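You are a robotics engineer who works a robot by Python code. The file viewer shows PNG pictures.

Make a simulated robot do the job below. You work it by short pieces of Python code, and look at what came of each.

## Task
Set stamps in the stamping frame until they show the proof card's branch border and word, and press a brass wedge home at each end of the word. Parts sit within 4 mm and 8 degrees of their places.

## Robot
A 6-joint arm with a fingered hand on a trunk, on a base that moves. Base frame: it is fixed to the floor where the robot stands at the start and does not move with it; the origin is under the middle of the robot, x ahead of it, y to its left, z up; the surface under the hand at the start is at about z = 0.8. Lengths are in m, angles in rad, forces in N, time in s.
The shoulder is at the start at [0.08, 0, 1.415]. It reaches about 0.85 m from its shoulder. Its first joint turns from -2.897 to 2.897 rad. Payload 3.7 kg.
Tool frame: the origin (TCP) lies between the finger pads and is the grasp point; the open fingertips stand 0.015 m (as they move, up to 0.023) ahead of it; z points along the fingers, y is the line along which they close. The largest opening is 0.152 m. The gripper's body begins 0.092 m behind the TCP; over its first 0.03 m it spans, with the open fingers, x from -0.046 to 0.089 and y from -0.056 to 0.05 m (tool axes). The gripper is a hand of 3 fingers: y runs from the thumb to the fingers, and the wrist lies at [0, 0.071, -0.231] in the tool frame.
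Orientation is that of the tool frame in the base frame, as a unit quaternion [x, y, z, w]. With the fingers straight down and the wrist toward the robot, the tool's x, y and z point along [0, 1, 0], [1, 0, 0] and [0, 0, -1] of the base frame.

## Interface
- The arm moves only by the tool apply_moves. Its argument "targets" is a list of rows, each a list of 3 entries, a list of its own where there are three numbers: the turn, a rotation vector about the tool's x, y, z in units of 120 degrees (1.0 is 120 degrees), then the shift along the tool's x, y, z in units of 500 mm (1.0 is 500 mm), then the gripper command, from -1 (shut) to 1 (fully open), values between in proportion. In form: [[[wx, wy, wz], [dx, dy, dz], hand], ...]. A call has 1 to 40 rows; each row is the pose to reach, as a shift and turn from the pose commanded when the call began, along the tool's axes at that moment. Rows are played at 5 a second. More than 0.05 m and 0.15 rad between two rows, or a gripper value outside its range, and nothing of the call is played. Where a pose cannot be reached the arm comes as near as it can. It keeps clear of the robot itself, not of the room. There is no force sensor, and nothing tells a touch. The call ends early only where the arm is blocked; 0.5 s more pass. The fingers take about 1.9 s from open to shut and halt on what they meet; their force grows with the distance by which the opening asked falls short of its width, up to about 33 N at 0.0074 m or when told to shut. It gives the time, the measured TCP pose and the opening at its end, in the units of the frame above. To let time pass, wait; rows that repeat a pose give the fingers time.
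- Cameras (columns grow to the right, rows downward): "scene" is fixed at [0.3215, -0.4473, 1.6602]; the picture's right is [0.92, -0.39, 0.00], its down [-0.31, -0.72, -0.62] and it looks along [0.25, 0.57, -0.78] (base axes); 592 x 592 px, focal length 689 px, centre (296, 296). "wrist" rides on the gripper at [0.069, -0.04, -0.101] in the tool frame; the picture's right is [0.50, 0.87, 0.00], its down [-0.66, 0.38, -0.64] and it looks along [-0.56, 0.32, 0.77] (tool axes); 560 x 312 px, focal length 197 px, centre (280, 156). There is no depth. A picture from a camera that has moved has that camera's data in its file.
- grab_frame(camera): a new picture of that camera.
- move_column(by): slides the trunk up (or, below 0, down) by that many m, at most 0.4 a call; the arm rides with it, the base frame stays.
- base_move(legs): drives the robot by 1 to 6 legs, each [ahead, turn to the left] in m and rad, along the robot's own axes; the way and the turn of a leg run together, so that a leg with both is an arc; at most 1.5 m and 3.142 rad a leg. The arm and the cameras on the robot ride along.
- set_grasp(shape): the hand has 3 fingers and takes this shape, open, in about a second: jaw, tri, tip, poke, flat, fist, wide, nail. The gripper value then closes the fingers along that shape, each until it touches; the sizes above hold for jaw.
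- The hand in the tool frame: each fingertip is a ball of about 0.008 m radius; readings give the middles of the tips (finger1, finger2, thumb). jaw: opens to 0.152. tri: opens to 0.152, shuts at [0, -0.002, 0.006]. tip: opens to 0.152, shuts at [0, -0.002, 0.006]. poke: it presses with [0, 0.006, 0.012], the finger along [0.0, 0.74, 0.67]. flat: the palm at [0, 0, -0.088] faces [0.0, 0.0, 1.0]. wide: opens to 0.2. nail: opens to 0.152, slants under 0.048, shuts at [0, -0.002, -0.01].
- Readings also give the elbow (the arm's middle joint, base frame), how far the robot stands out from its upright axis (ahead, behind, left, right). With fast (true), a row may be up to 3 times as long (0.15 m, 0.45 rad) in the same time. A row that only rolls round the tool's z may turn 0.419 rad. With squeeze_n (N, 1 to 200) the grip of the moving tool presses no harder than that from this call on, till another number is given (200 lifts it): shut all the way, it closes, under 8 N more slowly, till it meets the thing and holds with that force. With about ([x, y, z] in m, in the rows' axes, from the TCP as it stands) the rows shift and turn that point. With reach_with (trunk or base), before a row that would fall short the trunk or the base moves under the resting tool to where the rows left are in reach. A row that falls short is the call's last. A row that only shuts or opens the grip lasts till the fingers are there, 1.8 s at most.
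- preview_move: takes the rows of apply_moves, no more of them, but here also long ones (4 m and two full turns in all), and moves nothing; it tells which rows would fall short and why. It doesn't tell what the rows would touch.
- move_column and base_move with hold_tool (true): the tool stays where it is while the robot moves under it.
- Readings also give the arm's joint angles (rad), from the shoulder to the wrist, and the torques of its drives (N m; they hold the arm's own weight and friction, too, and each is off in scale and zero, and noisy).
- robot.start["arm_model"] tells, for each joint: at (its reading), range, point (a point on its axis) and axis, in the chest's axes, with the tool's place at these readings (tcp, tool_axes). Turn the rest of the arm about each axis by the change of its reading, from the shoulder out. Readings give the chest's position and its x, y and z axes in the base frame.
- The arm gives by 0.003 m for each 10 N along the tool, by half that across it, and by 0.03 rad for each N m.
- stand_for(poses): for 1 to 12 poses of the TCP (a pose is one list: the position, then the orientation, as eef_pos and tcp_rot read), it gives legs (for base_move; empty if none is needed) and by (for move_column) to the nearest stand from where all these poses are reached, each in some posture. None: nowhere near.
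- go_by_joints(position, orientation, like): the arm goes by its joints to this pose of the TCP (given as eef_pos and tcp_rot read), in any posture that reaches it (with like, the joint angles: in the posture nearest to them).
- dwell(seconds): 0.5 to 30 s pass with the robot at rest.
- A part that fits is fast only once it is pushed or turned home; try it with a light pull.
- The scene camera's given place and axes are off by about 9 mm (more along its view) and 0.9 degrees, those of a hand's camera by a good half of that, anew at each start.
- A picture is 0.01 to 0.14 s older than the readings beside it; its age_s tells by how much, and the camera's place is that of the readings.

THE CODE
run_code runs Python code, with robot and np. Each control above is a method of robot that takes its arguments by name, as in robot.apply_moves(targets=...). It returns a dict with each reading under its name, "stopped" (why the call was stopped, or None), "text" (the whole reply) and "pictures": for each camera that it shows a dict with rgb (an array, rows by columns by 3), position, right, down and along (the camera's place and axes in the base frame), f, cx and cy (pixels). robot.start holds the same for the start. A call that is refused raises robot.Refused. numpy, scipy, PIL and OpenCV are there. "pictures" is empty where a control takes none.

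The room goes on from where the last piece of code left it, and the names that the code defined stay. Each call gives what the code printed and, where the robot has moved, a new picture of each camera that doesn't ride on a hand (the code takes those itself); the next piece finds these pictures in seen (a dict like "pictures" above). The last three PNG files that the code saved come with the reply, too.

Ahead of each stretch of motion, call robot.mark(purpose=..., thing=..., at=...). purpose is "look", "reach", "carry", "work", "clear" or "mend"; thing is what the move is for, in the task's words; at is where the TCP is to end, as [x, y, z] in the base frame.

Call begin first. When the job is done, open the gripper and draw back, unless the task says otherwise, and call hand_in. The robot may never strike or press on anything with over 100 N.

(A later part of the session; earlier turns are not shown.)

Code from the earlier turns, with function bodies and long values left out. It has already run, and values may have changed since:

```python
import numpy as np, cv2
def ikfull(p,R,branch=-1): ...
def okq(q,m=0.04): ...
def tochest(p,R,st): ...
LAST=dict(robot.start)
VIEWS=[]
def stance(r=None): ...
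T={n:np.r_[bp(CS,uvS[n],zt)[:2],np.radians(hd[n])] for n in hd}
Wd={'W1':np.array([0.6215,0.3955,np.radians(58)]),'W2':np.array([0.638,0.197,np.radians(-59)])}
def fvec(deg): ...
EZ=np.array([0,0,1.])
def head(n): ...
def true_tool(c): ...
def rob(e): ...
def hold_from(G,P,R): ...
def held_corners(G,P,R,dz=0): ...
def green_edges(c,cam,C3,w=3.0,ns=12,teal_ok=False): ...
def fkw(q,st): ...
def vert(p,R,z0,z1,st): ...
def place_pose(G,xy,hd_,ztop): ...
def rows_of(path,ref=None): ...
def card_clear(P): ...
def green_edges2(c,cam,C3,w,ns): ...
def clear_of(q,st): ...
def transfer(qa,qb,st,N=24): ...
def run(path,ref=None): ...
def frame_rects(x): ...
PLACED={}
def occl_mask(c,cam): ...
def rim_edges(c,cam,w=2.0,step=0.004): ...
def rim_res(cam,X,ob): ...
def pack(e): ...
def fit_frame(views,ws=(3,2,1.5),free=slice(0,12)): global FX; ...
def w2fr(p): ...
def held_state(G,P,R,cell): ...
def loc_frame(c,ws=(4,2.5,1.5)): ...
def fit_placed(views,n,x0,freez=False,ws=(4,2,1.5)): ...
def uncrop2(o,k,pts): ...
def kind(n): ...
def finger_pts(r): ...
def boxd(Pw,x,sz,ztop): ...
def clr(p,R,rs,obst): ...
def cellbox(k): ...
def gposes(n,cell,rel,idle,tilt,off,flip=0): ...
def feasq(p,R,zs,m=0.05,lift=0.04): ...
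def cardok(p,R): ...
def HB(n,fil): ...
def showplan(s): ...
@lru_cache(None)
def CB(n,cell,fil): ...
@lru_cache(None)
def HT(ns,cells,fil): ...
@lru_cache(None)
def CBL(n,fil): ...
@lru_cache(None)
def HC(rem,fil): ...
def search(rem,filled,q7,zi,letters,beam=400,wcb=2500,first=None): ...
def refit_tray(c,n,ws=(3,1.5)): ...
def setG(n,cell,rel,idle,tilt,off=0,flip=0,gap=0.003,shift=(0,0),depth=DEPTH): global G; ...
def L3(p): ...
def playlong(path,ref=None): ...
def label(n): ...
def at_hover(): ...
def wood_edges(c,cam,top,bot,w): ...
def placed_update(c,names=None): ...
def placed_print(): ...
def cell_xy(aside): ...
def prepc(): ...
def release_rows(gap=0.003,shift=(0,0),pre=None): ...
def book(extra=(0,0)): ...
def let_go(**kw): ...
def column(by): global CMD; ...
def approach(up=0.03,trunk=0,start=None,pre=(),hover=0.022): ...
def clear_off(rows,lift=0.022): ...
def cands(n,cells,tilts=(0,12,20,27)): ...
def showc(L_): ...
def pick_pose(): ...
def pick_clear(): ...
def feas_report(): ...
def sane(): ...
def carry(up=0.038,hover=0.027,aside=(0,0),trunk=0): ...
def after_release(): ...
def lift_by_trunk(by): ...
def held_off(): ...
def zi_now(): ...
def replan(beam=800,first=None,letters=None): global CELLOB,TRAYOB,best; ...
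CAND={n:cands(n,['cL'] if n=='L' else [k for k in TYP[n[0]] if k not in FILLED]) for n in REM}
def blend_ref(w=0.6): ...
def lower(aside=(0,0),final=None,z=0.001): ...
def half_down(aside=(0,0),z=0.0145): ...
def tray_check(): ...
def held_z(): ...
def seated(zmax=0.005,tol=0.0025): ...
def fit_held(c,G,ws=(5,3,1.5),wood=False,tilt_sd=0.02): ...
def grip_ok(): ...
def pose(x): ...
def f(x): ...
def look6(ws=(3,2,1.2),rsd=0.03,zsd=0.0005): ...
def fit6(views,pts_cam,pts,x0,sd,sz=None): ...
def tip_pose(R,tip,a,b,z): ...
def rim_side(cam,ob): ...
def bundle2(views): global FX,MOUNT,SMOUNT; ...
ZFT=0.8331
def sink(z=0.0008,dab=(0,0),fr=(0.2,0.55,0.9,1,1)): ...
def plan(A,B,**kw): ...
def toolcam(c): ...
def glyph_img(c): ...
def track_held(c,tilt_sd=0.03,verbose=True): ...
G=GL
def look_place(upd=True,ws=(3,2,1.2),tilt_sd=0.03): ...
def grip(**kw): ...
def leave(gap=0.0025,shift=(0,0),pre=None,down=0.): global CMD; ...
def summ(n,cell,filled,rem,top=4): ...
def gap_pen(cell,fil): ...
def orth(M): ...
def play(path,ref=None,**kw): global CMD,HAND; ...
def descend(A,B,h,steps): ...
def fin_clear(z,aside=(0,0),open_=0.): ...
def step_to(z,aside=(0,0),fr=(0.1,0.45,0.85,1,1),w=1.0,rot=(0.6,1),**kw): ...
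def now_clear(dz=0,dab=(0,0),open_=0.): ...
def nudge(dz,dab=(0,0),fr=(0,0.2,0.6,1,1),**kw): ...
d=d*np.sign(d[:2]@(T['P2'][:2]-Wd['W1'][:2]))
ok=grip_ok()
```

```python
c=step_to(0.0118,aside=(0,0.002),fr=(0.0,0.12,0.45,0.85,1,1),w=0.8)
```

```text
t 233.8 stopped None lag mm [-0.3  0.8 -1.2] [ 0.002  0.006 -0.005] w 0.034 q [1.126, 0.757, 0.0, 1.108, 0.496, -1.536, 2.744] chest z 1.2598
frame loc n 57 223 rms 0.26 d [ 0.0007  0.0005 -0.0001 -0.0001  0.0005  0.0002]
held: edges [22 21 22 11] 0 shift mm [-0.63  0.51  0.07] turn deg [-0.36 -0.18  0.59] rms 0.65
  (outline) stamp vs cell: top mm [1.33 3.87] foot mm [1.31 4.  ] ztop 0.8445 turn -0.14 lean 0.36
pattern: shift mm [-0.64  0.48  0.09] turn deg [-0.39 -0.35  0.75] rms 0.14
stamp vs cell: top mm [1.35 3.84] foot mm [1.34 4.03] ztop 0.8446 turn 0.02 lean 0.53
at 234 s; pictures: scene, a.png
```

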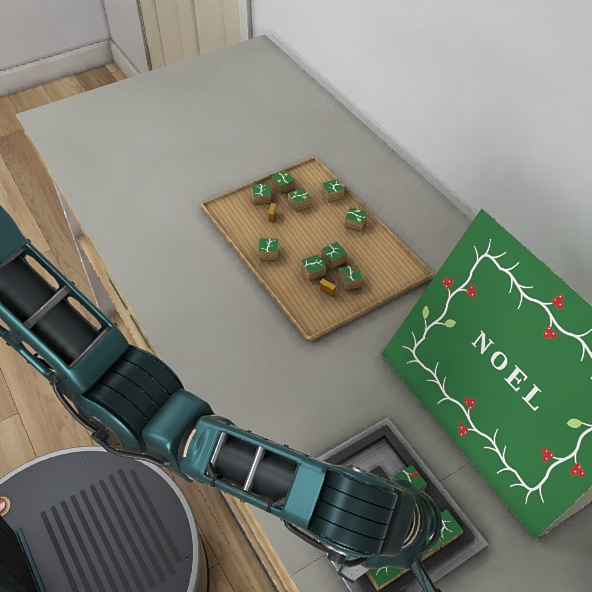

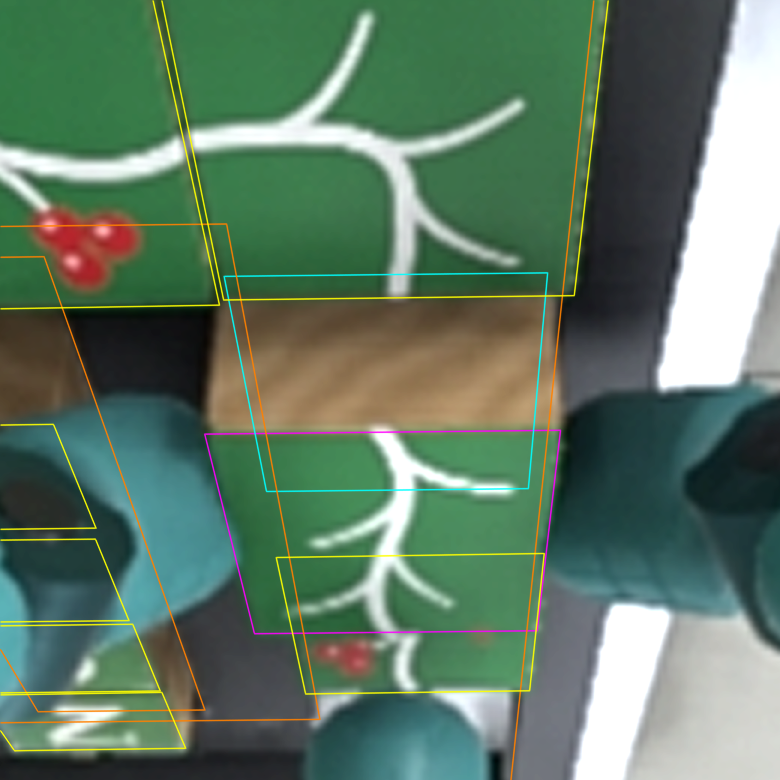

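```python
c=step_to(0.008,aside=(0,0.0015),fr=(0,0.25,0.8,1,1),w=1.0); print(now_clear(-0.005),now_clear(-0.005,open_=0.0015))
```

```text
t 234.9 stopped None lag mm [0.3 0.3 0.6] [-0.003 -0.003 -0.004] w 0.0335 q [1.131, 0.759, 0.0, 1.093, 0.497, -1.525, 2.731] chest z 1.2598
frame loc n 66 229 rms 0.26 d [ 0.0004 -0.      0.0004  0.0008  0.0006  0.0009]
held: edges [22 21 23  9] 0 shift mm [-1.73  0.47 -0.18] turn deg [-0.15 -0.26  0.64] rms 0.61
  (outline) stamp vs cell: top mm [-0.62  0.51] foot mm [-0.72  0.67] ztop 0.8412 turn -0.08 lean 0.52
pattern: shift mm [-1.77  0.47 -0.05] turn deg [-0.51 -0.4   0.91] rms 0.15
stamp vs cell: top mm [-0.64  0.46] foot mm [-0.61  0.67] ztop 0.8413 turn 0.19 lean 0.58
{'L': 1.6} {'L': 0.3}
at 235 s; pictures: scene, a.png
```

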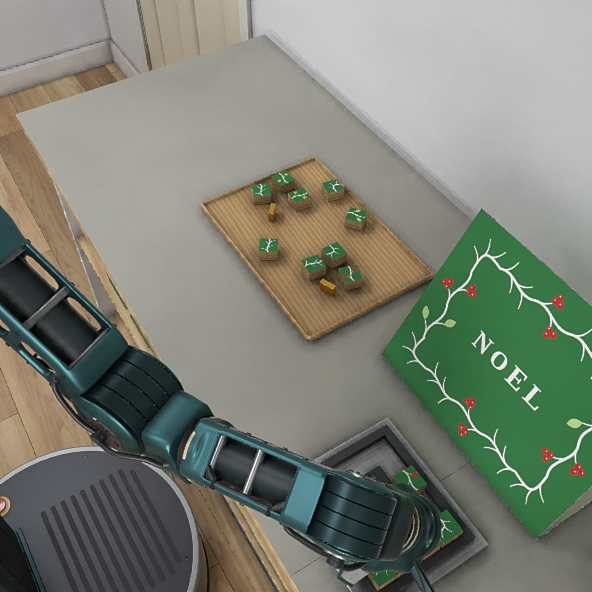

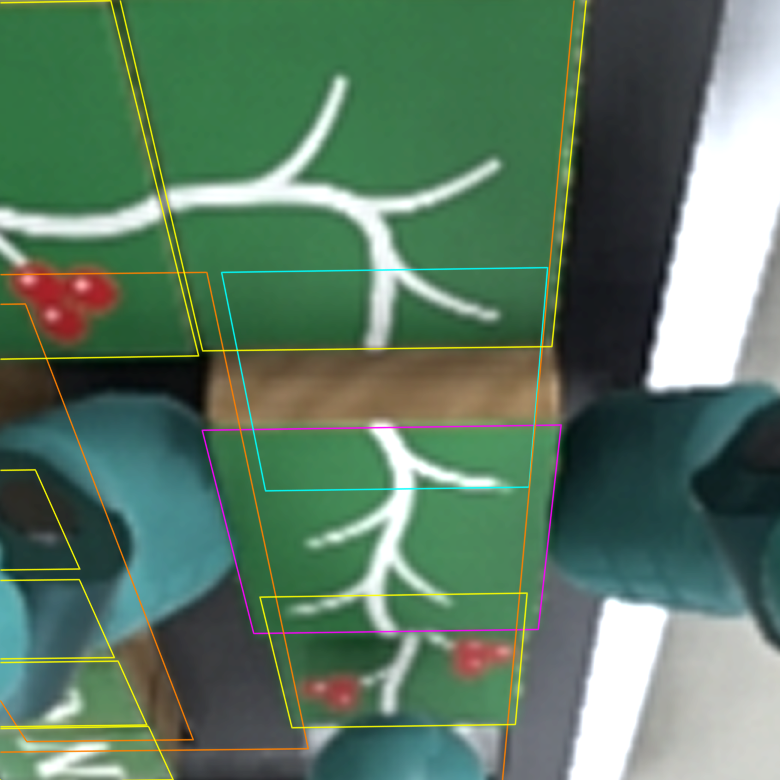

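```python
c=nudge(-0.0062,(0.0004,0),fr=(0.1,0.45,0.85,1,1)); print(now_clear(),now_clear(open_=0.002),seated())
```

```text
t 236.0 stopped None lag mm [-0.8 -0.8  0.9] [-0.001 -0.001 -0.001] w 0.0348 q [1.129, 0.763, 0.0, 1.068, 0.497, -1.501, 2.723] chest z 1.2611
torques [-1.25, 13.32, -0.69, 3.8, 0.42, 0.26, -0.16] tips [[0.0226, 0.0126, 0.0064], [-0.0184, 0.011, 0.0055], [-0.0005, -0.0257, 0.0055]]
frame loc n 67 218 rms 0.26 d [-0.0001  0.0006  0.0005  0.0015  0.0003 -0.0006]
held: edges [22 21 23  2] 0 shift mm [-1.5   0.75 -0.12] turn deg [-0.4  -0.    0.71] rms 0.51
  (outline) stamp vs cell: top mm [ 0.17 -0.11] foot mm [ 0.21 -0.11] ztop 0.8359 turn -0.11 lean 0.12
pattern: shift mm [-1.66  0.74  0.15] turn deg [-0.44 -0.3   0.9 ] rms 0.14
stamp vs cell: top mm [ 0.17 -0.29] foot mm [ 0.23 -0.18] ztop 0.8362 turn 0.08 lean 0.35
{'L': 0.7} {'B3': 2.5, 'L': -0.9} True
at 236 s; pictures: scene, a.png
```

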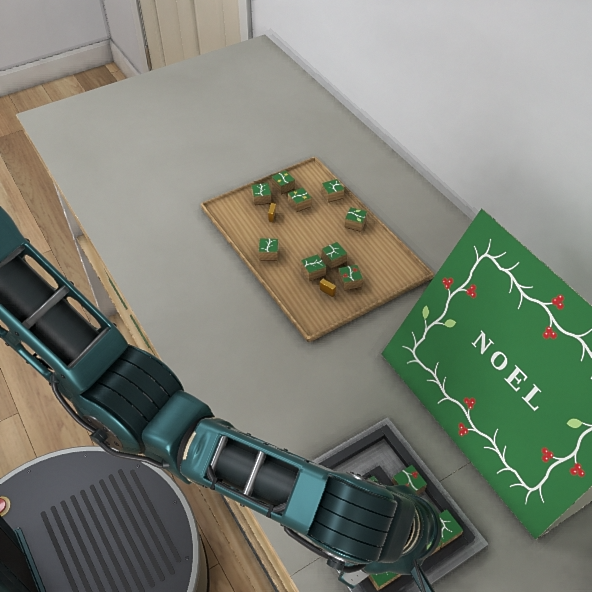

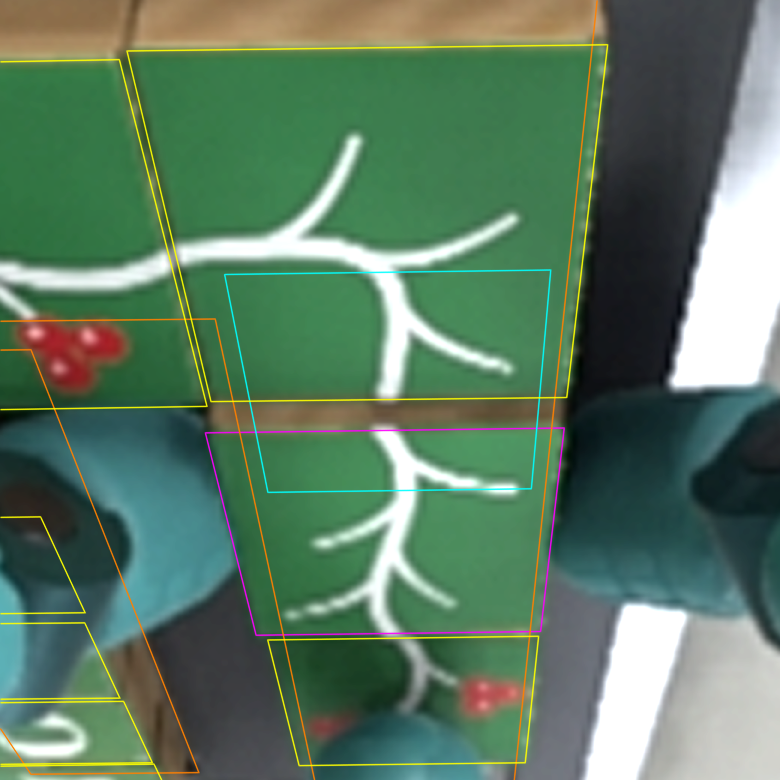

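```python
c=leave(gap=0.0018,shift=(-0.0008,0))
x6,_=fit6([VIEWS[-1]],None,None,np.r_[w2fr(PLACED['P2']),ZFT,0,0,0],np.array([.002,.002,.002,.05,.05,.05]))
setG('P1','T3',0,'th',12,off=-0.002,depth=0.0035); tray_check(); feas_report()
showc([c_ for c_ in CAND['P1']+CAND['P4'] if c_['cell']=='T3' and c_['rel']==0 and c_['idle']=='th' and c_['off'] in (0,-0.004)])
```

```text
t 238.1 stopped None lag mm [ 0.7  0.2 -1.2] [-0.003 -0.    -0.   ] w 0.0422 q [1.131, 0.775, 0.0, 1.11, 0.496, -1.553, 2.749] chest z 1.2601
frame loc n 59 280 rms 0.28 d [ 0.0004  0.0001 -0.0004 -0.      0.0009  0.0002]
P2 at frame mm [-47.56 -31.58] turn 0.07 z 0.8331 edges [[18, 20, 1, 20]] rms 0.45
placed: N(-0.3,1.3,0.5) O(-0.0,1.6,0.1) C2(0.0,0.7,-0.0) E(0.3,1.6,-0.0) C4(0.2,0.4,-0.1) B3(-0.5,0.4,0.3) F2(-0.7,0.4,0.0) L(-0.1,0.7,0.2) B1(0.4,6.5,0.0) B4(-0.3,3.9,0.3) P2(0.3,0.7,0.1)
pose mm [-47.55 -31.6 ] z 0.8333 deg [-0.8  0.2  0.2] [[20, 23, 3, 23]] rms 0.28
[(-32.1, -16.0, 0.833), (-63.2, -16.1, 0.8331), (-63.0, -47.2, 0.8335), (-31.9, -47.1, 0.8334)]
[(-32.1, -16.3, 0.8115), (-63.2, -16.4, 0.8116), (-63.1, -47.5, 0.812), (-32.0, -47.4, 0.812)]
not fully seen in place: {}
pick 0 ([-0.17, 0.58, 0.0, 1.31, 0.75, -1.37, 2.18], True, [0.266, 0.79, 0.994])
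pick 0.04 ([-0.17, 0.62, 0.0, 1.41, 0.74, -1.47, 2.27], True, [0.275, 0.83, 1.002])
place 0 ([0.72, 0.7, 0.0, 1.12, -0.7, -1.22, -2.23], True, [0.062, 0.795, 1.021])
place 0.04 ([0.72, 0.72, 0.0, 1.22, -0.67, -1.32, -2.31], True, [0.082, 0.835, 1.028])
tray {'S2': 3.0, 'S1': 3.3} frame {'C2': -3.0, 'E': 0.9, 'L': -3.5}
P1 T3 0 0 th 0 -0.004 ++++++++++ ---------. {} {'TR': -11.2, 'cE': 0.4, 'cL': -2.7}
P1 T3 0 0 th 0 0 ++++++++++ ---------. {'S1': 1.3} {'TR': -11.2, 'cL': -2.7}
P1 T3 0 0 th 12 -0.004 ++++++++++ ---------- {'S2': 3.0} {'TR': -3.0, 'cE': -1.5, 'cL': -3.6}
P1 T3 0 0 th 12 0 ++++++++++ ---------- {'S1': 1.9} {'TR': -3.0, 'cE': 1.2, 'cL': -3.6}
P1 T3 0 0 th 20 -0.004 .+++++++++ ---------- {'S2': 1.4} {'TR': 2.2, 'cE': -3.0, 'cL': -4.1}
P1 T3 0 0 th 20 0 .+++++++++ ---------- {'S2': 1.9, 'S1': 2.1} {'TR': 2.2, 'cE': -0.3, 'cL': -4.1}
P1 T3 0 0 th 27 -0.004 ..++++++++ ---------- {'S2': 0.0} {'cE': -4.3, 'cL': -4.8}
P1 T3 0 0 th 27 0 ..++++++++ ---------- {'S2': 0.1, 'S1': 2.2} {'cE': -2.1, 'cL': -4.8}
P4 T3 0 0 th 0 -0.004 ..++++++++ ---------. {} {'TR': -11.2, 'cE': 0.4, 'cL': -2.7}
P4 T3 0 0 th 0 0 ..++++++++ ---------. {} {'TR': -11.2, 'cL': -2.7}
P4 T3 0 0 th 12 -0.004 ...+++++++ ---------- {} {'TR': -3.0, 'cE': -1.5, 'cL': -3.6}
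P4 T3 0 0 th 12 0 ...+++++++ ---------- {} {'TR': -3.0, 'cE': 1.2, 'cL': -3.6}
P4 T3 0 0 th 20 -0.004 ...+++++++ ---------- {} {'TR': 2.2, 'cE': -3.0, 'cL': -4.1}
P4 T3 0 0 th 20 0 ...+++++++ ---------- {} {'TR': 2.2, 'cE': -0.3, 'cL': -4.1}
P4 T3 0 0 th 27 -0.004 ....++++++ ---------- {} {'cE': -4.3, 'cL': -4.8}
P4 T3 0 0 th 27 0 ....++++++ ---------- {} {'cE': -2.1, 'cL': -4.8}
at 238 s; pictures: scene, b.png
```

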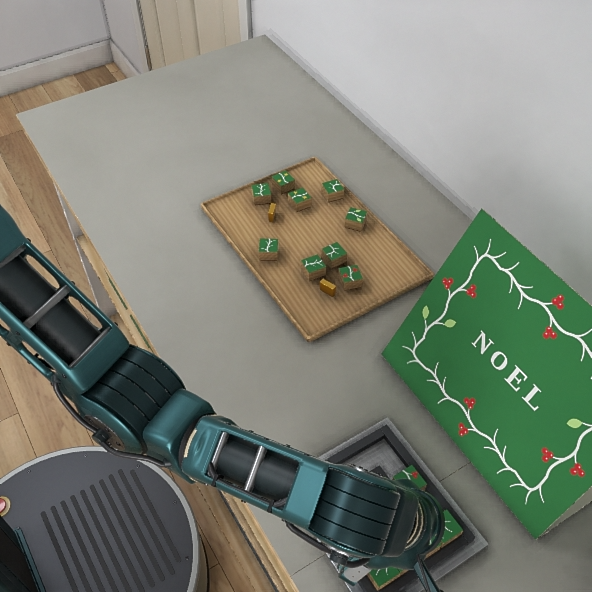

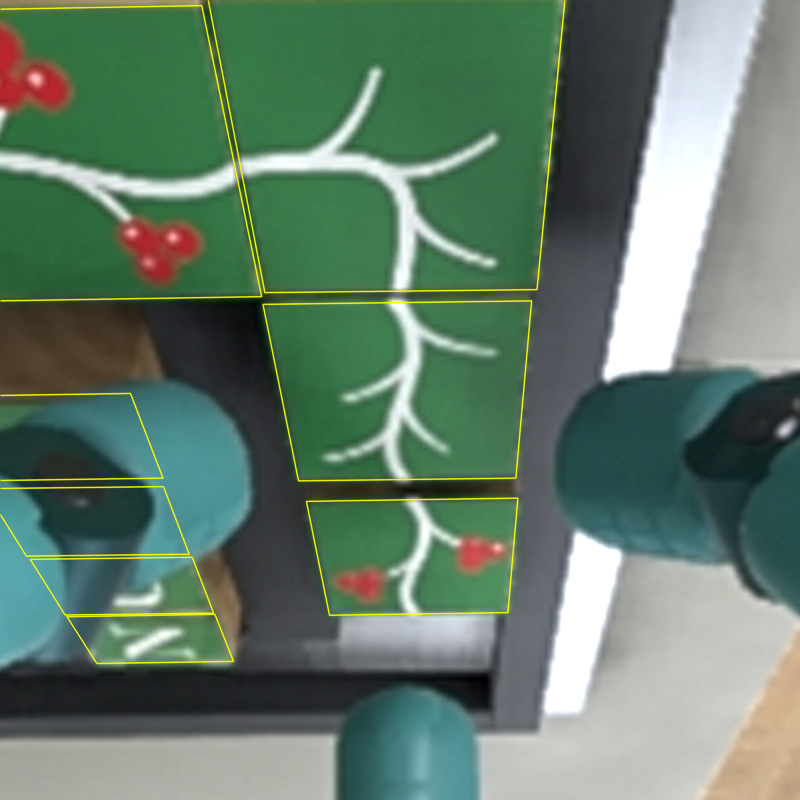

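```python
setG('P1','T3',0,'th',13,off=-0.002,depth=0.0032,gap=0.0028); print(pick_clear())
c=approach(up=0.008); print(sane(),pick_clear())
```

```text
{'S2': 3.2, 'S1': 3.3}
plan rows 19 card 0.045 low(mid) 0.827 elbow 0.984 bad [] qend [-0.16  0.59  0.    1.38  0.76 -1.42  2.22]
t 242.2 stopped None lag mm [ 0.8 -0.8  0.9] [ 0.003 -0.     0.006] w 0.0429 q [-0.159, 0.592, 0.0, 1.375, 0.764, -1.417, 2.222] chest z 1.2602
localize n 129 rms 0.39 d [-0.0003 -0.0005 -0.0005 -0.0009 -0.0002 -0.0013]
P1 refit mm [0.1  0.04] deg 0.04 edges [17 20 14  8] rms 0.46
hover offset mm [ 1.4 -0.7 23. ] rot [ 0.0039  0.0031 -0.004 ]
True {'S2': 3.2, 'S1': 3.2}
at 242 s; pictures: scene, a.png
```

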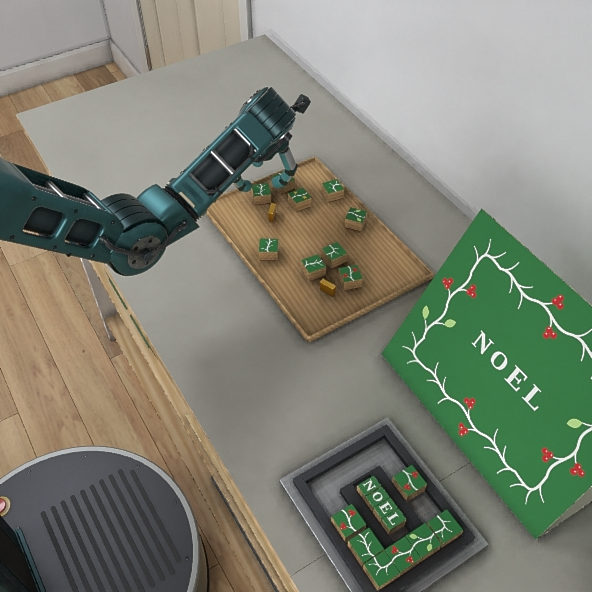

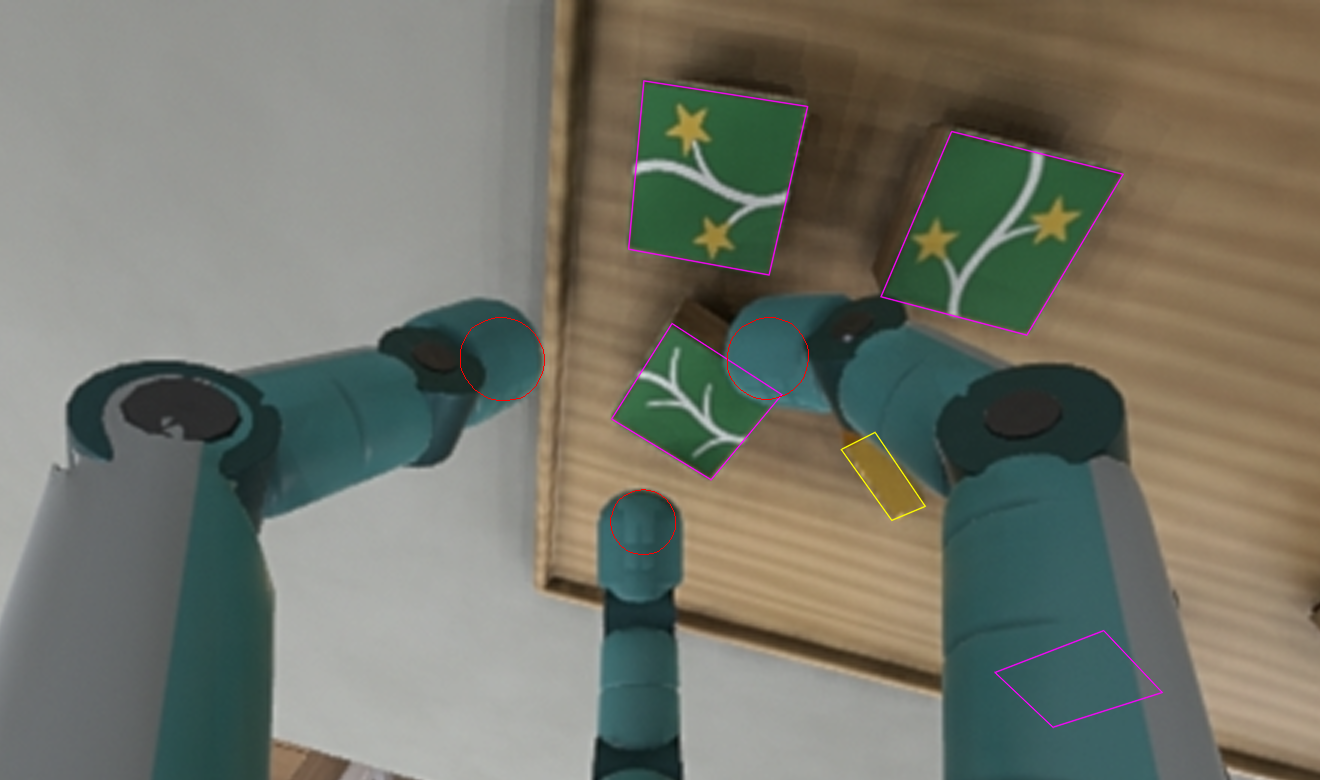

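```python
c=grip(squeeze_n=14)
ok=grip_ok(); print(ok)
if ok: c=carry(hover=0.026,aside=(0,0.003))
```

```text
t 244.7 stopped None lag mm [ 1.2  0.6 -0.4] [ 0.    -0.002  0.003] w 0.0346 q [-0.162, 0.576, 0.0, 1.312, 0.77, -1.363, 2.166] chest z 1.2602
localize n 81 rms 0.36 d [ 0.0004 -0.      0.      0.0001  0.0009  0.0011]
grip err mm [ 1.3  0.5 -0.9] [-0.003   0.0001 -0.0004] tips [[0.0236, 0.0139, 0.0067], [-0.0234, 0.0124, 0.0072], [0.0, -0.0249, 0.0063]]
held: edges [24 21 12 20] 0 shift mm [ 0.74 -1.   -0.12] turn deg [-0.02 -0.95 -0.94] rms 0.40
True
plan rows 35 card 0.041 low(mid) 0.827 elbow 0.945 bad [] qend [ 0.72  0.7   0.    1.2  -0.67 -1.28 -2.3 ]
t 252.4 stopped None lag mm [-0.9  1.3 -1.5] [-0.     0.001  0.004] w 0.0341 q [0.716, 0.696, 0.0, 1.204, -0.674, -1.281, -2.295] chest z 1.2602
frame loc n 100 321 rms 0.37 d [ 0.      0.     -0.0002 -0.0003  0.0007  0.0005]
held: edges [24  9 12 21] 7 shift mm [ 0.07 -0.17 -0.13] turn deg [-0.29 -0.31  0.16] rms 0.43
  (outline) stamp vs cell: top mm [-0.48  4.11] foot mm [-0.6   3.99] ztop 0.8579 turn -0.02 lean 0.45
pattern: shift mm [ 0.2  -0.1   0.05] turn deg [ 0.26 -0.61 -0.17] rms 0.13
stamp vs cell: top mm [-0.46  3.99] foot mm [-0.38  3.77] ztop 0.8581 turn -0.36 lean 0.65
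placed: N(-0.1,1.4,0.5) O(0.2,1.6,0.1) C2(0.1,0.5,-0.0) E(0.3,1.6,-0.1) C4(0.2,0.4,-0.1) B3(-0.5,0.5,0.2) F2(-0.9,0.3,0.1) L(0.4,1.2,0.1) B1(0.4,6.4,0.2) B4(-0.4,4.1,0.1) P2(0.3,0.5,0.2)
at 252 s; pictures: scene, b.png, a.png
```

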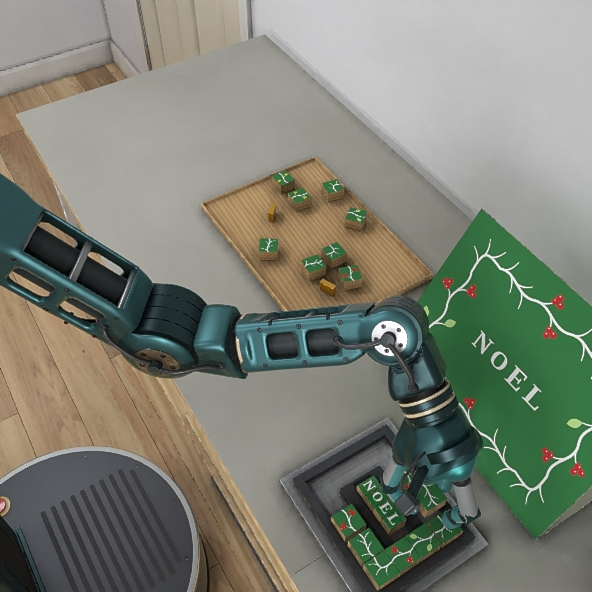

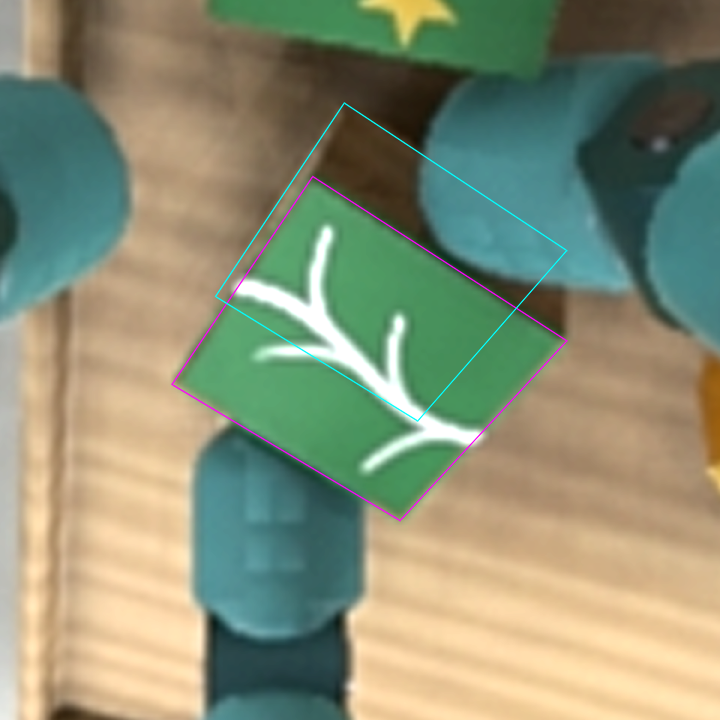

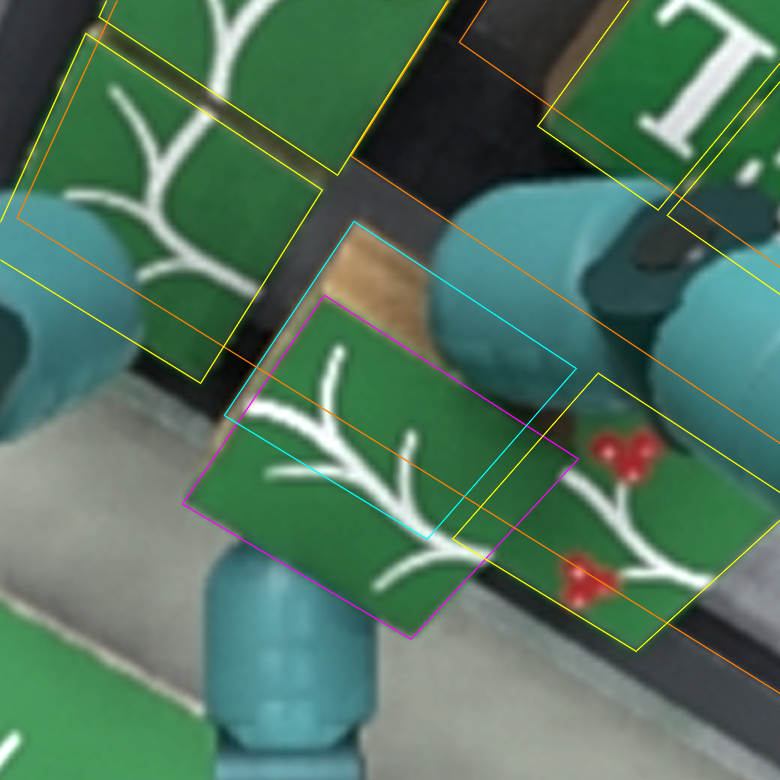

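```python
c=step_to(0.0102,aside=(0,0.002),fr=(0.05,0.3,0.7,0.95,1),w=0.6)
for dz in (-0.004,-0.005,-0.006): print(dz,now_clear(dz),now_clear(dz,open_=0.0015))
```

```text
t 253.7 stopped None lag mm [-0.2  0.5 -0.6] [-0.002 -0.    -0.003] w 0.0344 q [0.724, 0.703, 0.0, 1.141, -0.668, -1.237, -2.276] chest z 1.2602
frame loc n 72 309 rms 0.30 d [-0.     -0.0008 -0.0001  0.001  -0.0016  0.0003]
held: edges [24 18 13 21] 7 shift mm [ 0.1   0.19 -0.17] turn deg [-0.23 -0.6   1.36] rms 0.45
  (outline) stamp vs cell: top mm [0.61 1.59] foot mm [0.43 1.61] ztop 0.8430 turn 1.69 lean 0.50
pattern: shift mm [0.15 0.23 0.06] turn deg [ 0.12 -1.61  0.34] rms 0.14
stamp vs cell: top mm [0.59 1.6 ] foot mm [0.53 1.25] ztop 0.8433 turn 0.66 lean 0.96
-0.004 {'C2': 1.1, 'L': 0.6} {'C2': 1.4, 'L': -0.6}
-0.005 {'C2': 0.1, 'L': -0.0} {'C2': 0.4, 'E': 2.8, 'L': -1.3}
-0.006 {'C2': -0.9, 'E': 3.0, 'L': -0.7} {'C2': -0.6, 'E': 2.1, 'L': -1.9}
at 254 s; pictures: scene, a.png
```

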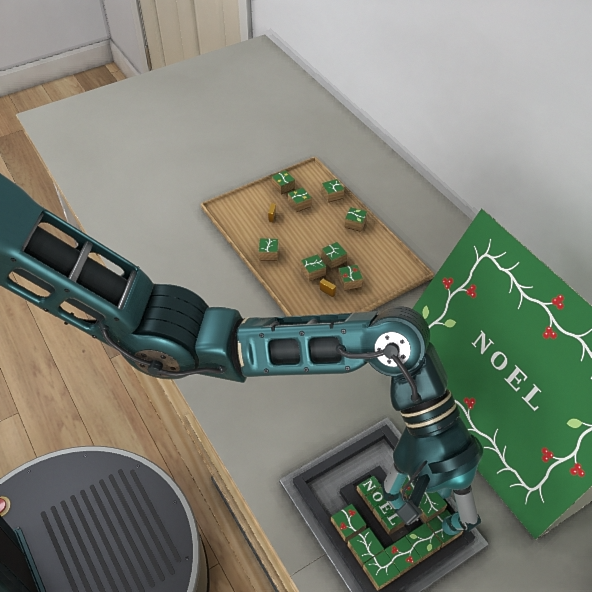

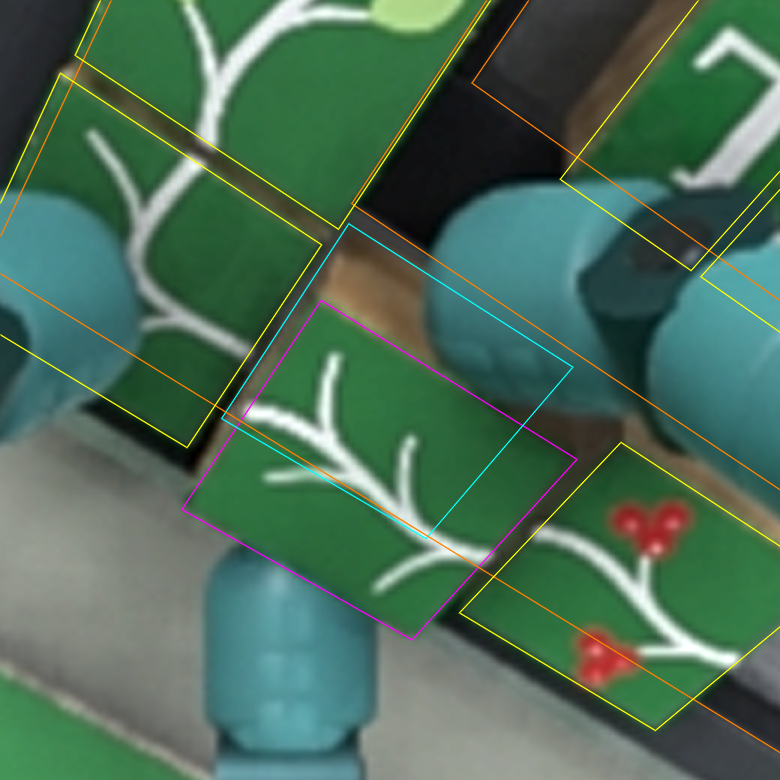

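```python
c=step_to(0.005,aside=(0.0001,0.0015),fr=(0.05,0.35,0.8,1,1),w=1.0); print(now_clear(),now_clear(open_=0.0015),LAST['fingertips'],LAST['joint torques'])
```

```text
t 254.8 stopped None lag mm [ 1.  -0.5  1.4] [ 0.003  0.001 -0.002] w 0.0347 q [0.728, 0.716, 0.0, 1.108, -0.665, -1.237, -2.258] chest z 1.2602
frame loc n 69 310 rms 0.32 d [ 0.     -0.0008 -0.0003  0.0008 -0.0004  0.001 ]
held: edges [24 20 13 21] 1 shift mm [ 0.03 -0.2  -0.05] turn deg [-0.05  0.11  0.76] rms 0.32
  (outline) stamp vs cell: top mm [0.41 1.23] foot mm [0.3  1.81] ztop 0.8397 turn 0.30 lean 1.60
pattern: shift mm [ 0.17 -0.12  0.07] turn deg [ 0.35 -1.2  -0.11] rms 0.13
stamp vs cell: top mm [0.43 1.17] foot mm [0.47 1.27] ztop 0.8399 turn -0.56 lean 0.29
{'C2': 1.1, 'L': 1.3} {'C2': 1.4, 'L': 0.1} [[0.0229, 0.0131, 0.0055], [-0.0224, 0.0131, 0.006], [-0.0003, -0.0256, 0.0051]] [-0.32, 14.37, -0.76, 4.63, -0.4, 0.41, -0.16]
at 255 s; pictures: scene, a.png
```

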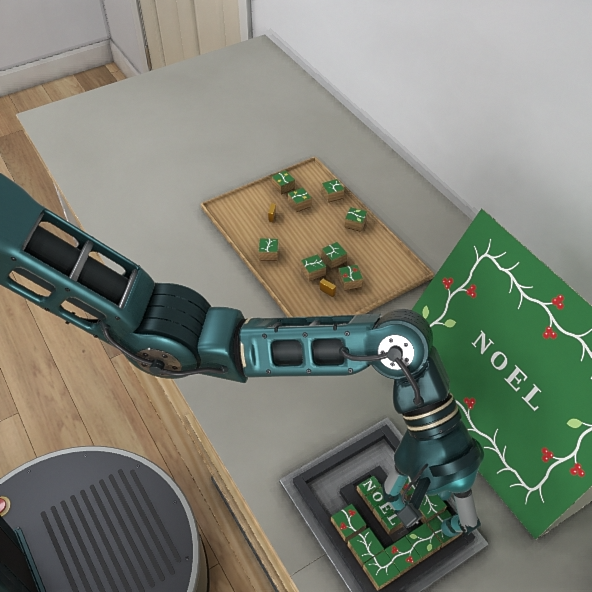

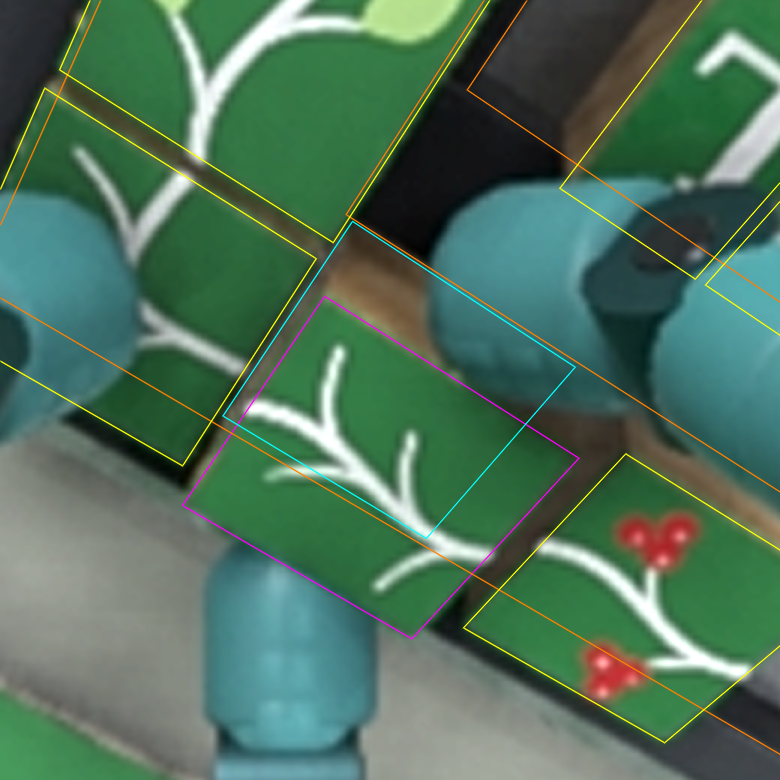

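```python
c=leave(gap=0.0016,shift=(0.0004,0),down=0.0018)
x6,_=fit6([VIEWS[-1]],None,None,np.r_[w2fr(PLACED['P1']),ZFT,0,0,0],np.array([.002,.002,.003,.1,.1,.05]))
```

```text
t 256.9 stopped None lag mm [ 1.3 -1.7 -0.7] [ 0.     0.    -0.001] w 0.041 q [0.728, 0.728, 0.0, 1.152, -0.653, -1.281, -2.295] chest z 1.2601
frame loc n 93 333 rms 0.35 d [ 0.0004  0.0005 -0.0008 -0.     -0.0001  0.0012]
P1 at frame mm [ 48.28 -28.65] turn 0.20 z 0.8331 edges [[12, 5, 18, 20]] rms 0.33
placed: N(-0.1,1.4,0.5) O(0.1,1.6,0.0) C2(0.0,0.4,0.1) E(0.4,1.6,-0.1) C4(0.2,0.4,-0.1) B3(-0.5,0.5,0.2) F2(-0.9,0.3,0.1) L(0.3,2.0,0.0) B1(0.4,6.2,0.3) B4(-0.4,4.1,0.0) P2(0.3,0.5,0.1) P1(0.4,3.7,0.2)
pose mm [ 48.46 -28.56] z 0.8327 deg [-0.1 -0.1  0.2] [[15, 8, 21, 24]] rms 0.27
[(63.9, -13.0, 0.8327), (32.8, -13.1, 0.8327), (33.0, -44.2, 0.8327), (64.1, -44.1, 0.8328)]
[(64.0, -13.0, 0.8112), (32.9, -13.1, 0.8112), (33.0, -44.2, 0.8112), (64.1, -44.1, 0.8113)]
at 257 s; pictures: scene, b.png
```

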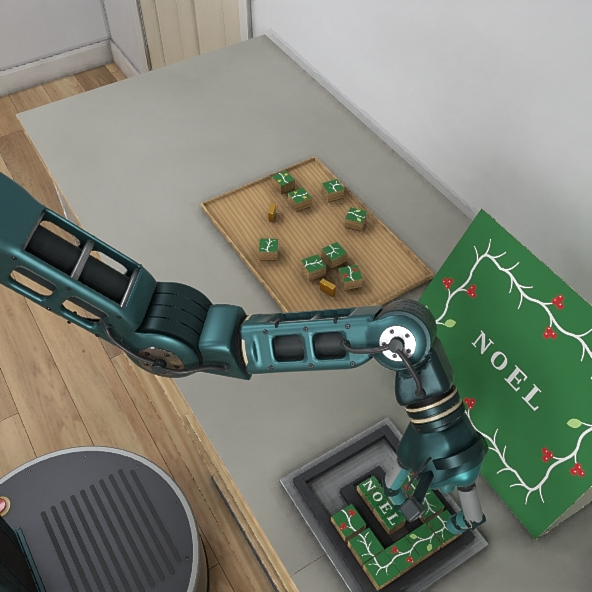

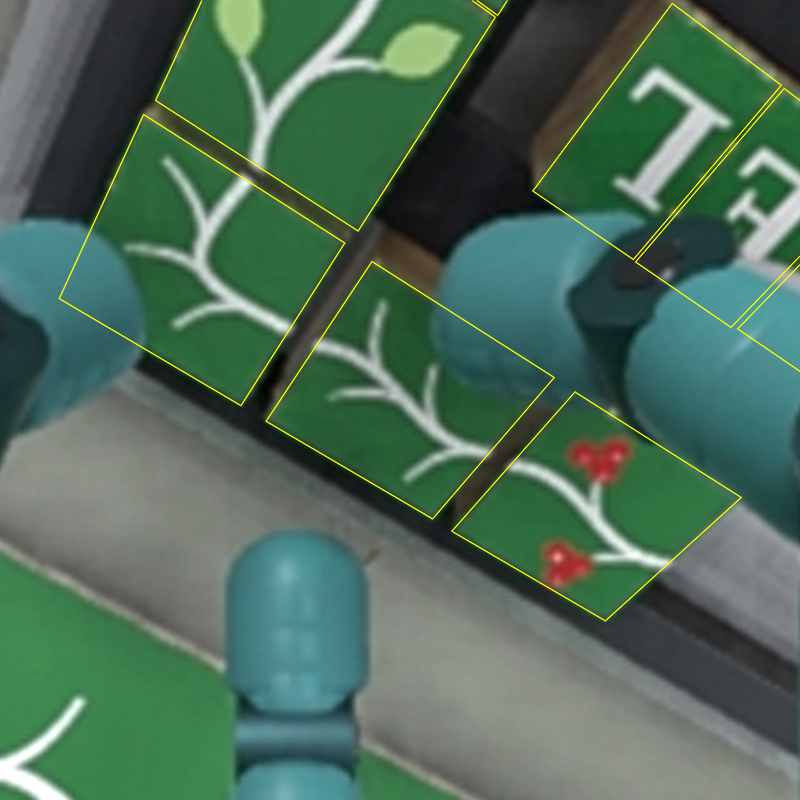

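```python
replan(1500)
def try_opts(n,cell,rel,idle,tilts,offs,aside=(0,0),depth=0.0035,z=0.001,dzs=0):
    st=list(stance()); st[3]+=dzs
    for tilt in tilts:
        for off in offs:
            setG(n,cell,rel,idle,tilt,off=off,depth=depth); gp,gR=pick_pose(); hold_from(G,gp,gR)
            xy,hd_=cell_xy(aside); p,R=place_pose(G,xy,hd_,ZFT+z)
            qs_=[ikfull(*tochest(a_+dz*EZ,b_,st)) for a_,b_ in((gp,gR),(p,R)) for dz in(0,0.04)]
            print(n,cell,rel,idle,'t',tilt,'o',off,[bool(okq(q,0.04)) for q in qs_],[None if q is None else round(q[6],2) for q in qs_[::2]],pick_clear(),fin_clear(z,aside,0.0015))
try_opts('P3','D1',180,'f1',(16,20,24),(-0.006,-0.003,0))
try_opts('P4','T1',0,'th',(18,24),(-0.005,-0.002,0))
```

```text
cost 107.2
P3 -> D1  flip   0 rel 180 idle f1 tilt 20 off -7  q7 -2.1 -> 1.7 trunk 1.26 1.26  clear 3.4 2.2
C3 -> BL  flip   0 rel 180 idle th tilt 20 off  0  q7 1.5 -> -2.2 trunk 1.26 1.26  clear 4.0 2.2
F1 -> L2  flip   0 rel   0 idle th tilt  0 off -4  q7 -2.1 -> 2.4 trunk 1.18 1.18  clear 4.0 0.4
P4 -> T1  flip   0 rel   0 idle th tilt 27 off -7  q7 2.0 -> -2.0 trunk 1.28 1.28  clear 4.0 2.5
C1 -> TL  flip   0 rel 270 idle f1 tilt 27 off  0  q7 1.3 -> 1.9 trunk 1.28 1.28  clear 4.0 3.0
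B2 -> L1  flip   0 rel 180 idle f1 tilt 20 off -4  q7 2.8 -> -2.8 trunk 1.28 1.28  clear 4.0 -0.7
W1 -> wL  flip   0 rel 270 idle th tilt 12 off  0  q7 -2.1 -> -2.3 trunk 1.28 1.28  clear 4.0 -4.0
W2 -> wR  flip   0 rel 270 idle f1 tilt 12 off  0  q7 -2.6 -> 1.7 trunk 1.28 1.28  clear 4.0 -4.0
P3 D1 180 f1 t 16 o -0.006 [True, True, True, True] [np.float64(-2.14), np.float64(1.78)] {'W2': 2.6} {'N': 1.2, 'B4': 0.2}
P3 D1 180 f1 t 16 o -0.003 [True, True, True, True] [np.float64(-2.14), np.float64(1.77)] {'W2': 0.7} {'N': -0.4, 'B4': 0.2}
P3 D1 180 f1 t 16 o 0 [True, True, True, True] [np.float64(-2.15), np.float64(1.76)] {'W2': -1.1} {'N': -1.3, 'B4': 0.2}
P3 D1 180 f1 t 20 o -0.006 [True, True, True, True] [np.float64(-2.14), np.float64(1.75)] {'W2': 2.6} {'N': 1.3}
P3 D1 180 f1 t 20 o -0.003 [True, True, True, True] [np.float64(-2.14), np.float64(1.75)] {'W2': 0.8} {'N': -0.3}
P3 D1 180 f1 t 20 o 0 [True, True, True, True] [np.float64(-2.15), np.float64(1.74)] {'W2': -1.0} {'N': -1.3}
P3 D1 180 f1 t 24 o -0.006 [True, True, True, True] [np.float64(-2.12), np.float64(1.73)] {'W2': 2.5} {'N': 1.3}
P3 D1 180 f1 t 24 o -0.003 [True, True, True, True] [np.float64(-2.13), np.float64(1.73)] {'W2': 0.8} {'N': -0.2}
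P3 D1 180 f1 t 24 o 0 [True, True, True, True] [np.float64(-2.14), np.float64(1.72)] {'W2': -0.9} {'N': -1.3}
P4 T1 0 th t 18 o -0.005 [True, True, True, True] [np.float64(2.21), np.float64(-2.17)] {} {'N': -0.1, 'B1': 1.6}
P4 T1 0 th t 18 o -0.002 [True, True, True, True] [np.float64(2.21), np.float64(-2.17)] {} {'N': -1.9, 'B1': 1.6}
P4 T1 0 th t 18 o 0 [True, True, True, True] [np.float64(2.21), np.float64(-2.17)] {} {'N': -3.1, 'B1': 1.6, 'P1': 2.7}
P4 T1 0 th t 24 o -0.005 [True, True, True, True] [np.float64(2.14), np.float64(-2.11)] {} {'N': 0.1}
P4 T1 0 th t 24 o -0.002 [True, True, True, True] [np.float64(2.14), np.float64(-2.11)] {} {'N': -1.8}
P4 T1 0 th t 24 o 0 [True, True, True, True] [np.float64(2.15), np.float64(-2.11)] {} {'N': -3.1}
at 257 s; pictures: none, as the robot has not moved
```

```python
try_opts('P4','D1',0,'f2',(0,7,12),(-0.002,0.001))
try_opts('P3','T1',180,'f2',(0,7),(-0.006,-0.004,-0.002))
try_opts('C1','TL',270,'f1',(20,24,27),(0,))
try_opts('C1','TL',270,'th',(20,),(0,))
try_opts('C3','BL',180,'th',(20,24),(0,))
try_opts('F1','L2',0,'th',(0,10,20,27),(-0.004,0))
try_opts('B2','L1',180,'f1',(12,20,27),(-0.004,0))
```

```text
P4 D1 0 f2 t 0 o -0.002 [True, True, True, True] [np.float64(-1.99), np.float64(2.79)] {} {'N': -0.9}
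P4 D1 0 f2 t 0 o 0.001 [True, True, True, True] [np.float64(-1.99), np.float64(2.79)] {} {'N': -1.0}
P4 D1 0 f2 t 7 o -0.002 [True, True, True, True] [np.float64(-1.97), np.float64(2.81)] {} {'N': -1.1, 'O': 2.4}
P4 D1 0 f2 t 7 o 0.001 [True, True, True, True] [np.float64(-1.97), np.float64(2.82)] {} {'N': -1.1}
P4 D1 0 f2 t 12 o -0.002 [True, True, True, True] [np.float64(-1.96), np.float64(2.83)] {} {'N': -1.2, 'O': 1.8}
P4 D1 0 f2 t 12 o 0.001 [True, True, True, True] [np.float64(-1.95), np.float64(2.83)] {} {'N': -1.2}
P3 T1 180 f2 t 0 o -0.006 [True, True, True, True] [np.float64(2.21), np.float64(2.9)] {'W2': 2.4} {'N': -2.9, 'O': -2.1, 'B1': 1.1}
P3 T1 180 f2 t 0 o -0.004 [True, True, True, True] [np.float64(2.21), np.float64(2.9)] {'W2': 0.8} {'N': -2.9, 'O': -1.0, 'B1': 2.0}
P3 T1 180 f2 t 0 o -0.002 [True, True, True, True] [np.float64(2.21), np.float64(2.91)] {'W2': -0.9} {'N': -2.9, 'O': 0.5}
P3 T1 180 f2 t 7 o -0.006 [True, True, True, True] [np.float64(2.25), np.float64(2.9)] {'W2': 2.6} {'N': -3.4, 'O': -2.9, 'B1': 1.1}
P3 T1 180 f2 t 7 o -0.004 [True, True, True, True] [np.float64(2.25), np.float64(2.91)] {'W2': 0.9} {'N': -3.3, 'O': -1.8, 'B1': 2.0}
P3 T1 180 f2 t 7 o -0.002 [True, True, True, True] [np.float64(2.25), np.float64(2.91)] {'W2': -0.6} {'N': -3.3, 'O': -0.7}
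C1 TL 270 f1 t 20 o 0 [False, True, True, True] [None, np.float64(1.88)] {} {}
C1 TL 270 f1 t 24 o 0 [True, True, True, True] [np.float64(1.17), np.float64(1.87)] {} {}
C1 TL 270 f1 t 27 o 0 [True, True, True, True] [np.float64(1.19), np.float64(1.86)] {} {}
C1 TL 270 th t 20 o 0 [True, True, True, True] [np.float64(-2.46), np.float64(-2.14)] {} {}
C3 BL 180 th t 20 o 0 [True, True, True, True] [np.float64(1.39), np.float64(-2.32)] {'P3': -9.3} {}
C3 BL 180 th t 24 o 0 [True, True, True, True] [np.float64(1.29), np.float64(-2.27)] {'P3': -9.7} {}
F1 L2 0 th t 0 o -0.004 [False, True, True, True] [None, np.float64(2.38)] {} {'N': -0.1}
F1 L2 0 th t 0 o 0 [False, True, True, True] [None, np.float64(2.39)] {} {'N': -3.5}
F1 L2 0 th t 10 o -0.004 [True, True, True, True] [np.float64(-1.77), np.float64(2.33)] {} {'N': -0.2}
F1 L2 0 th t 10 o 0 [True, True, True, True] [np.float64(-1.75), np.float64(2.33)] {} {'N': -3.5}
F1 L2 0 th t 20 o -0.004 [True, True, True, True] [np.float64(-1.71), np.float64(2.23)] {} {'N': -0.3, 'B4': 2.0}
F1 L2 0 th t 20 o 0 [True, True, True, True] [np.float64(-1.7), np.float64(2.24)] {} {'N': -3.6, 'B4': 2.4}
F1 L2 0 th t 27 o -0.004 [True, True, True, True] [np.float64(-1.61), np.float64(2.15)] {} {'N': -0.4, 'B4': 0.5}
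F1 L2 0 th t 27 o 0 [True, True, True, True] [np.float64(-1.61), np.float64(2.15)] {} {'N': -3.7, 'B4': 0.7}
B2 L1 180 f1 t 12 o -0.004 [True, True, True, True] [np.float64(2.78), np.float64(-2.89)] {'P3': 2.3} {'N': 0.0}
B2 L1 180 f1 t 12 o 0 [True, True, True, True] [np.float64(2.77), np.float64(-2.89)] {'W2': 5.0} {'N': -3.4}
B2 L1 180 f1 t 20 o -0.004 [True, True, True, True] [np.float64(2.79), np.float64(-2.9)] {'P3': 0.2} {'N': -0.1}
B2 L1 180 f1 t 20 o 0 [True, True, True, True] [np.float64(2.79), np.float64(-2.9)] {'P3': 2.5} {'N': -3.5}
B2 L1 180 f1 t 27 o -0.004 [True, True, True, True] [np.float64(2.81), np.float64(-2.89)] {'P3': -2.0} {'N': -0.2}
B2 L1 180 f1 t 27 o 0 [True, True, True, False] [np.float64(2.8), np.float64(-2.9)] {'P3': 0.3} {'N': -3.6}
at 257 s; pictures: none, as the robot has not moved
```

```python
setG('P4','D1',0,'f2',5,off=0.001,depth=0.004); tray_check(); feas_report()
c=approach(up=0.008); print(sane(),pick_clear())
```

```text
not fully seen in place: {}
pick 0 ([-0.27, 0.46, 0.0, 1.61, -0.65, -1.8, -1.97], True, [0.21, 0.787, 0.97])
pick 0.04 ([-0.27, 0.51, 0.0, 1.69, -0.67, -1.9, -2.06], True, [0.215, 0.827, 0.979])
place 0 ([0.99, 0.42, 0.0, 1.71, 0.32, -1.54, 2.81], True, [0.147, 0.793, 0.963])
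place 0.04 ([0.99, 0.47, 0.0, 1.78, 0.32, -1.67, 2.85], True, [0.167, 0.833, 0.973])
tray {} frame {'N': -0.9}
plan rows 15 card 0.046 low(mid) 0.825 elbow 0.975 bad [] qend [-0.27  0.49  0.    1.66 -0.66 -1.86 -2.02]
t 260.1 stopped None lag mm [ 4.1 -0.8 -2.1] [0.003 0.001 0.005] w 0.0438 q [-0.264, 0.49, 0.0, 1.637, -0.66, -1.847, -2.011] chest z 1.2602
localize n 219 rms 0.43 d [ 0.0001  0.0003  0.0002  0.0002 -0.0007 -0.0011]
P4 refit mm [ 0.05 -0.02] deg -0.19 edges [18 20 17 20] rms 0.62
hover offset mm [ 3.8  0.2 20.8] rot [-0.0028 -0.0022 -0.0029]
True {}
at 260 s; pictures: scene, a.png
```

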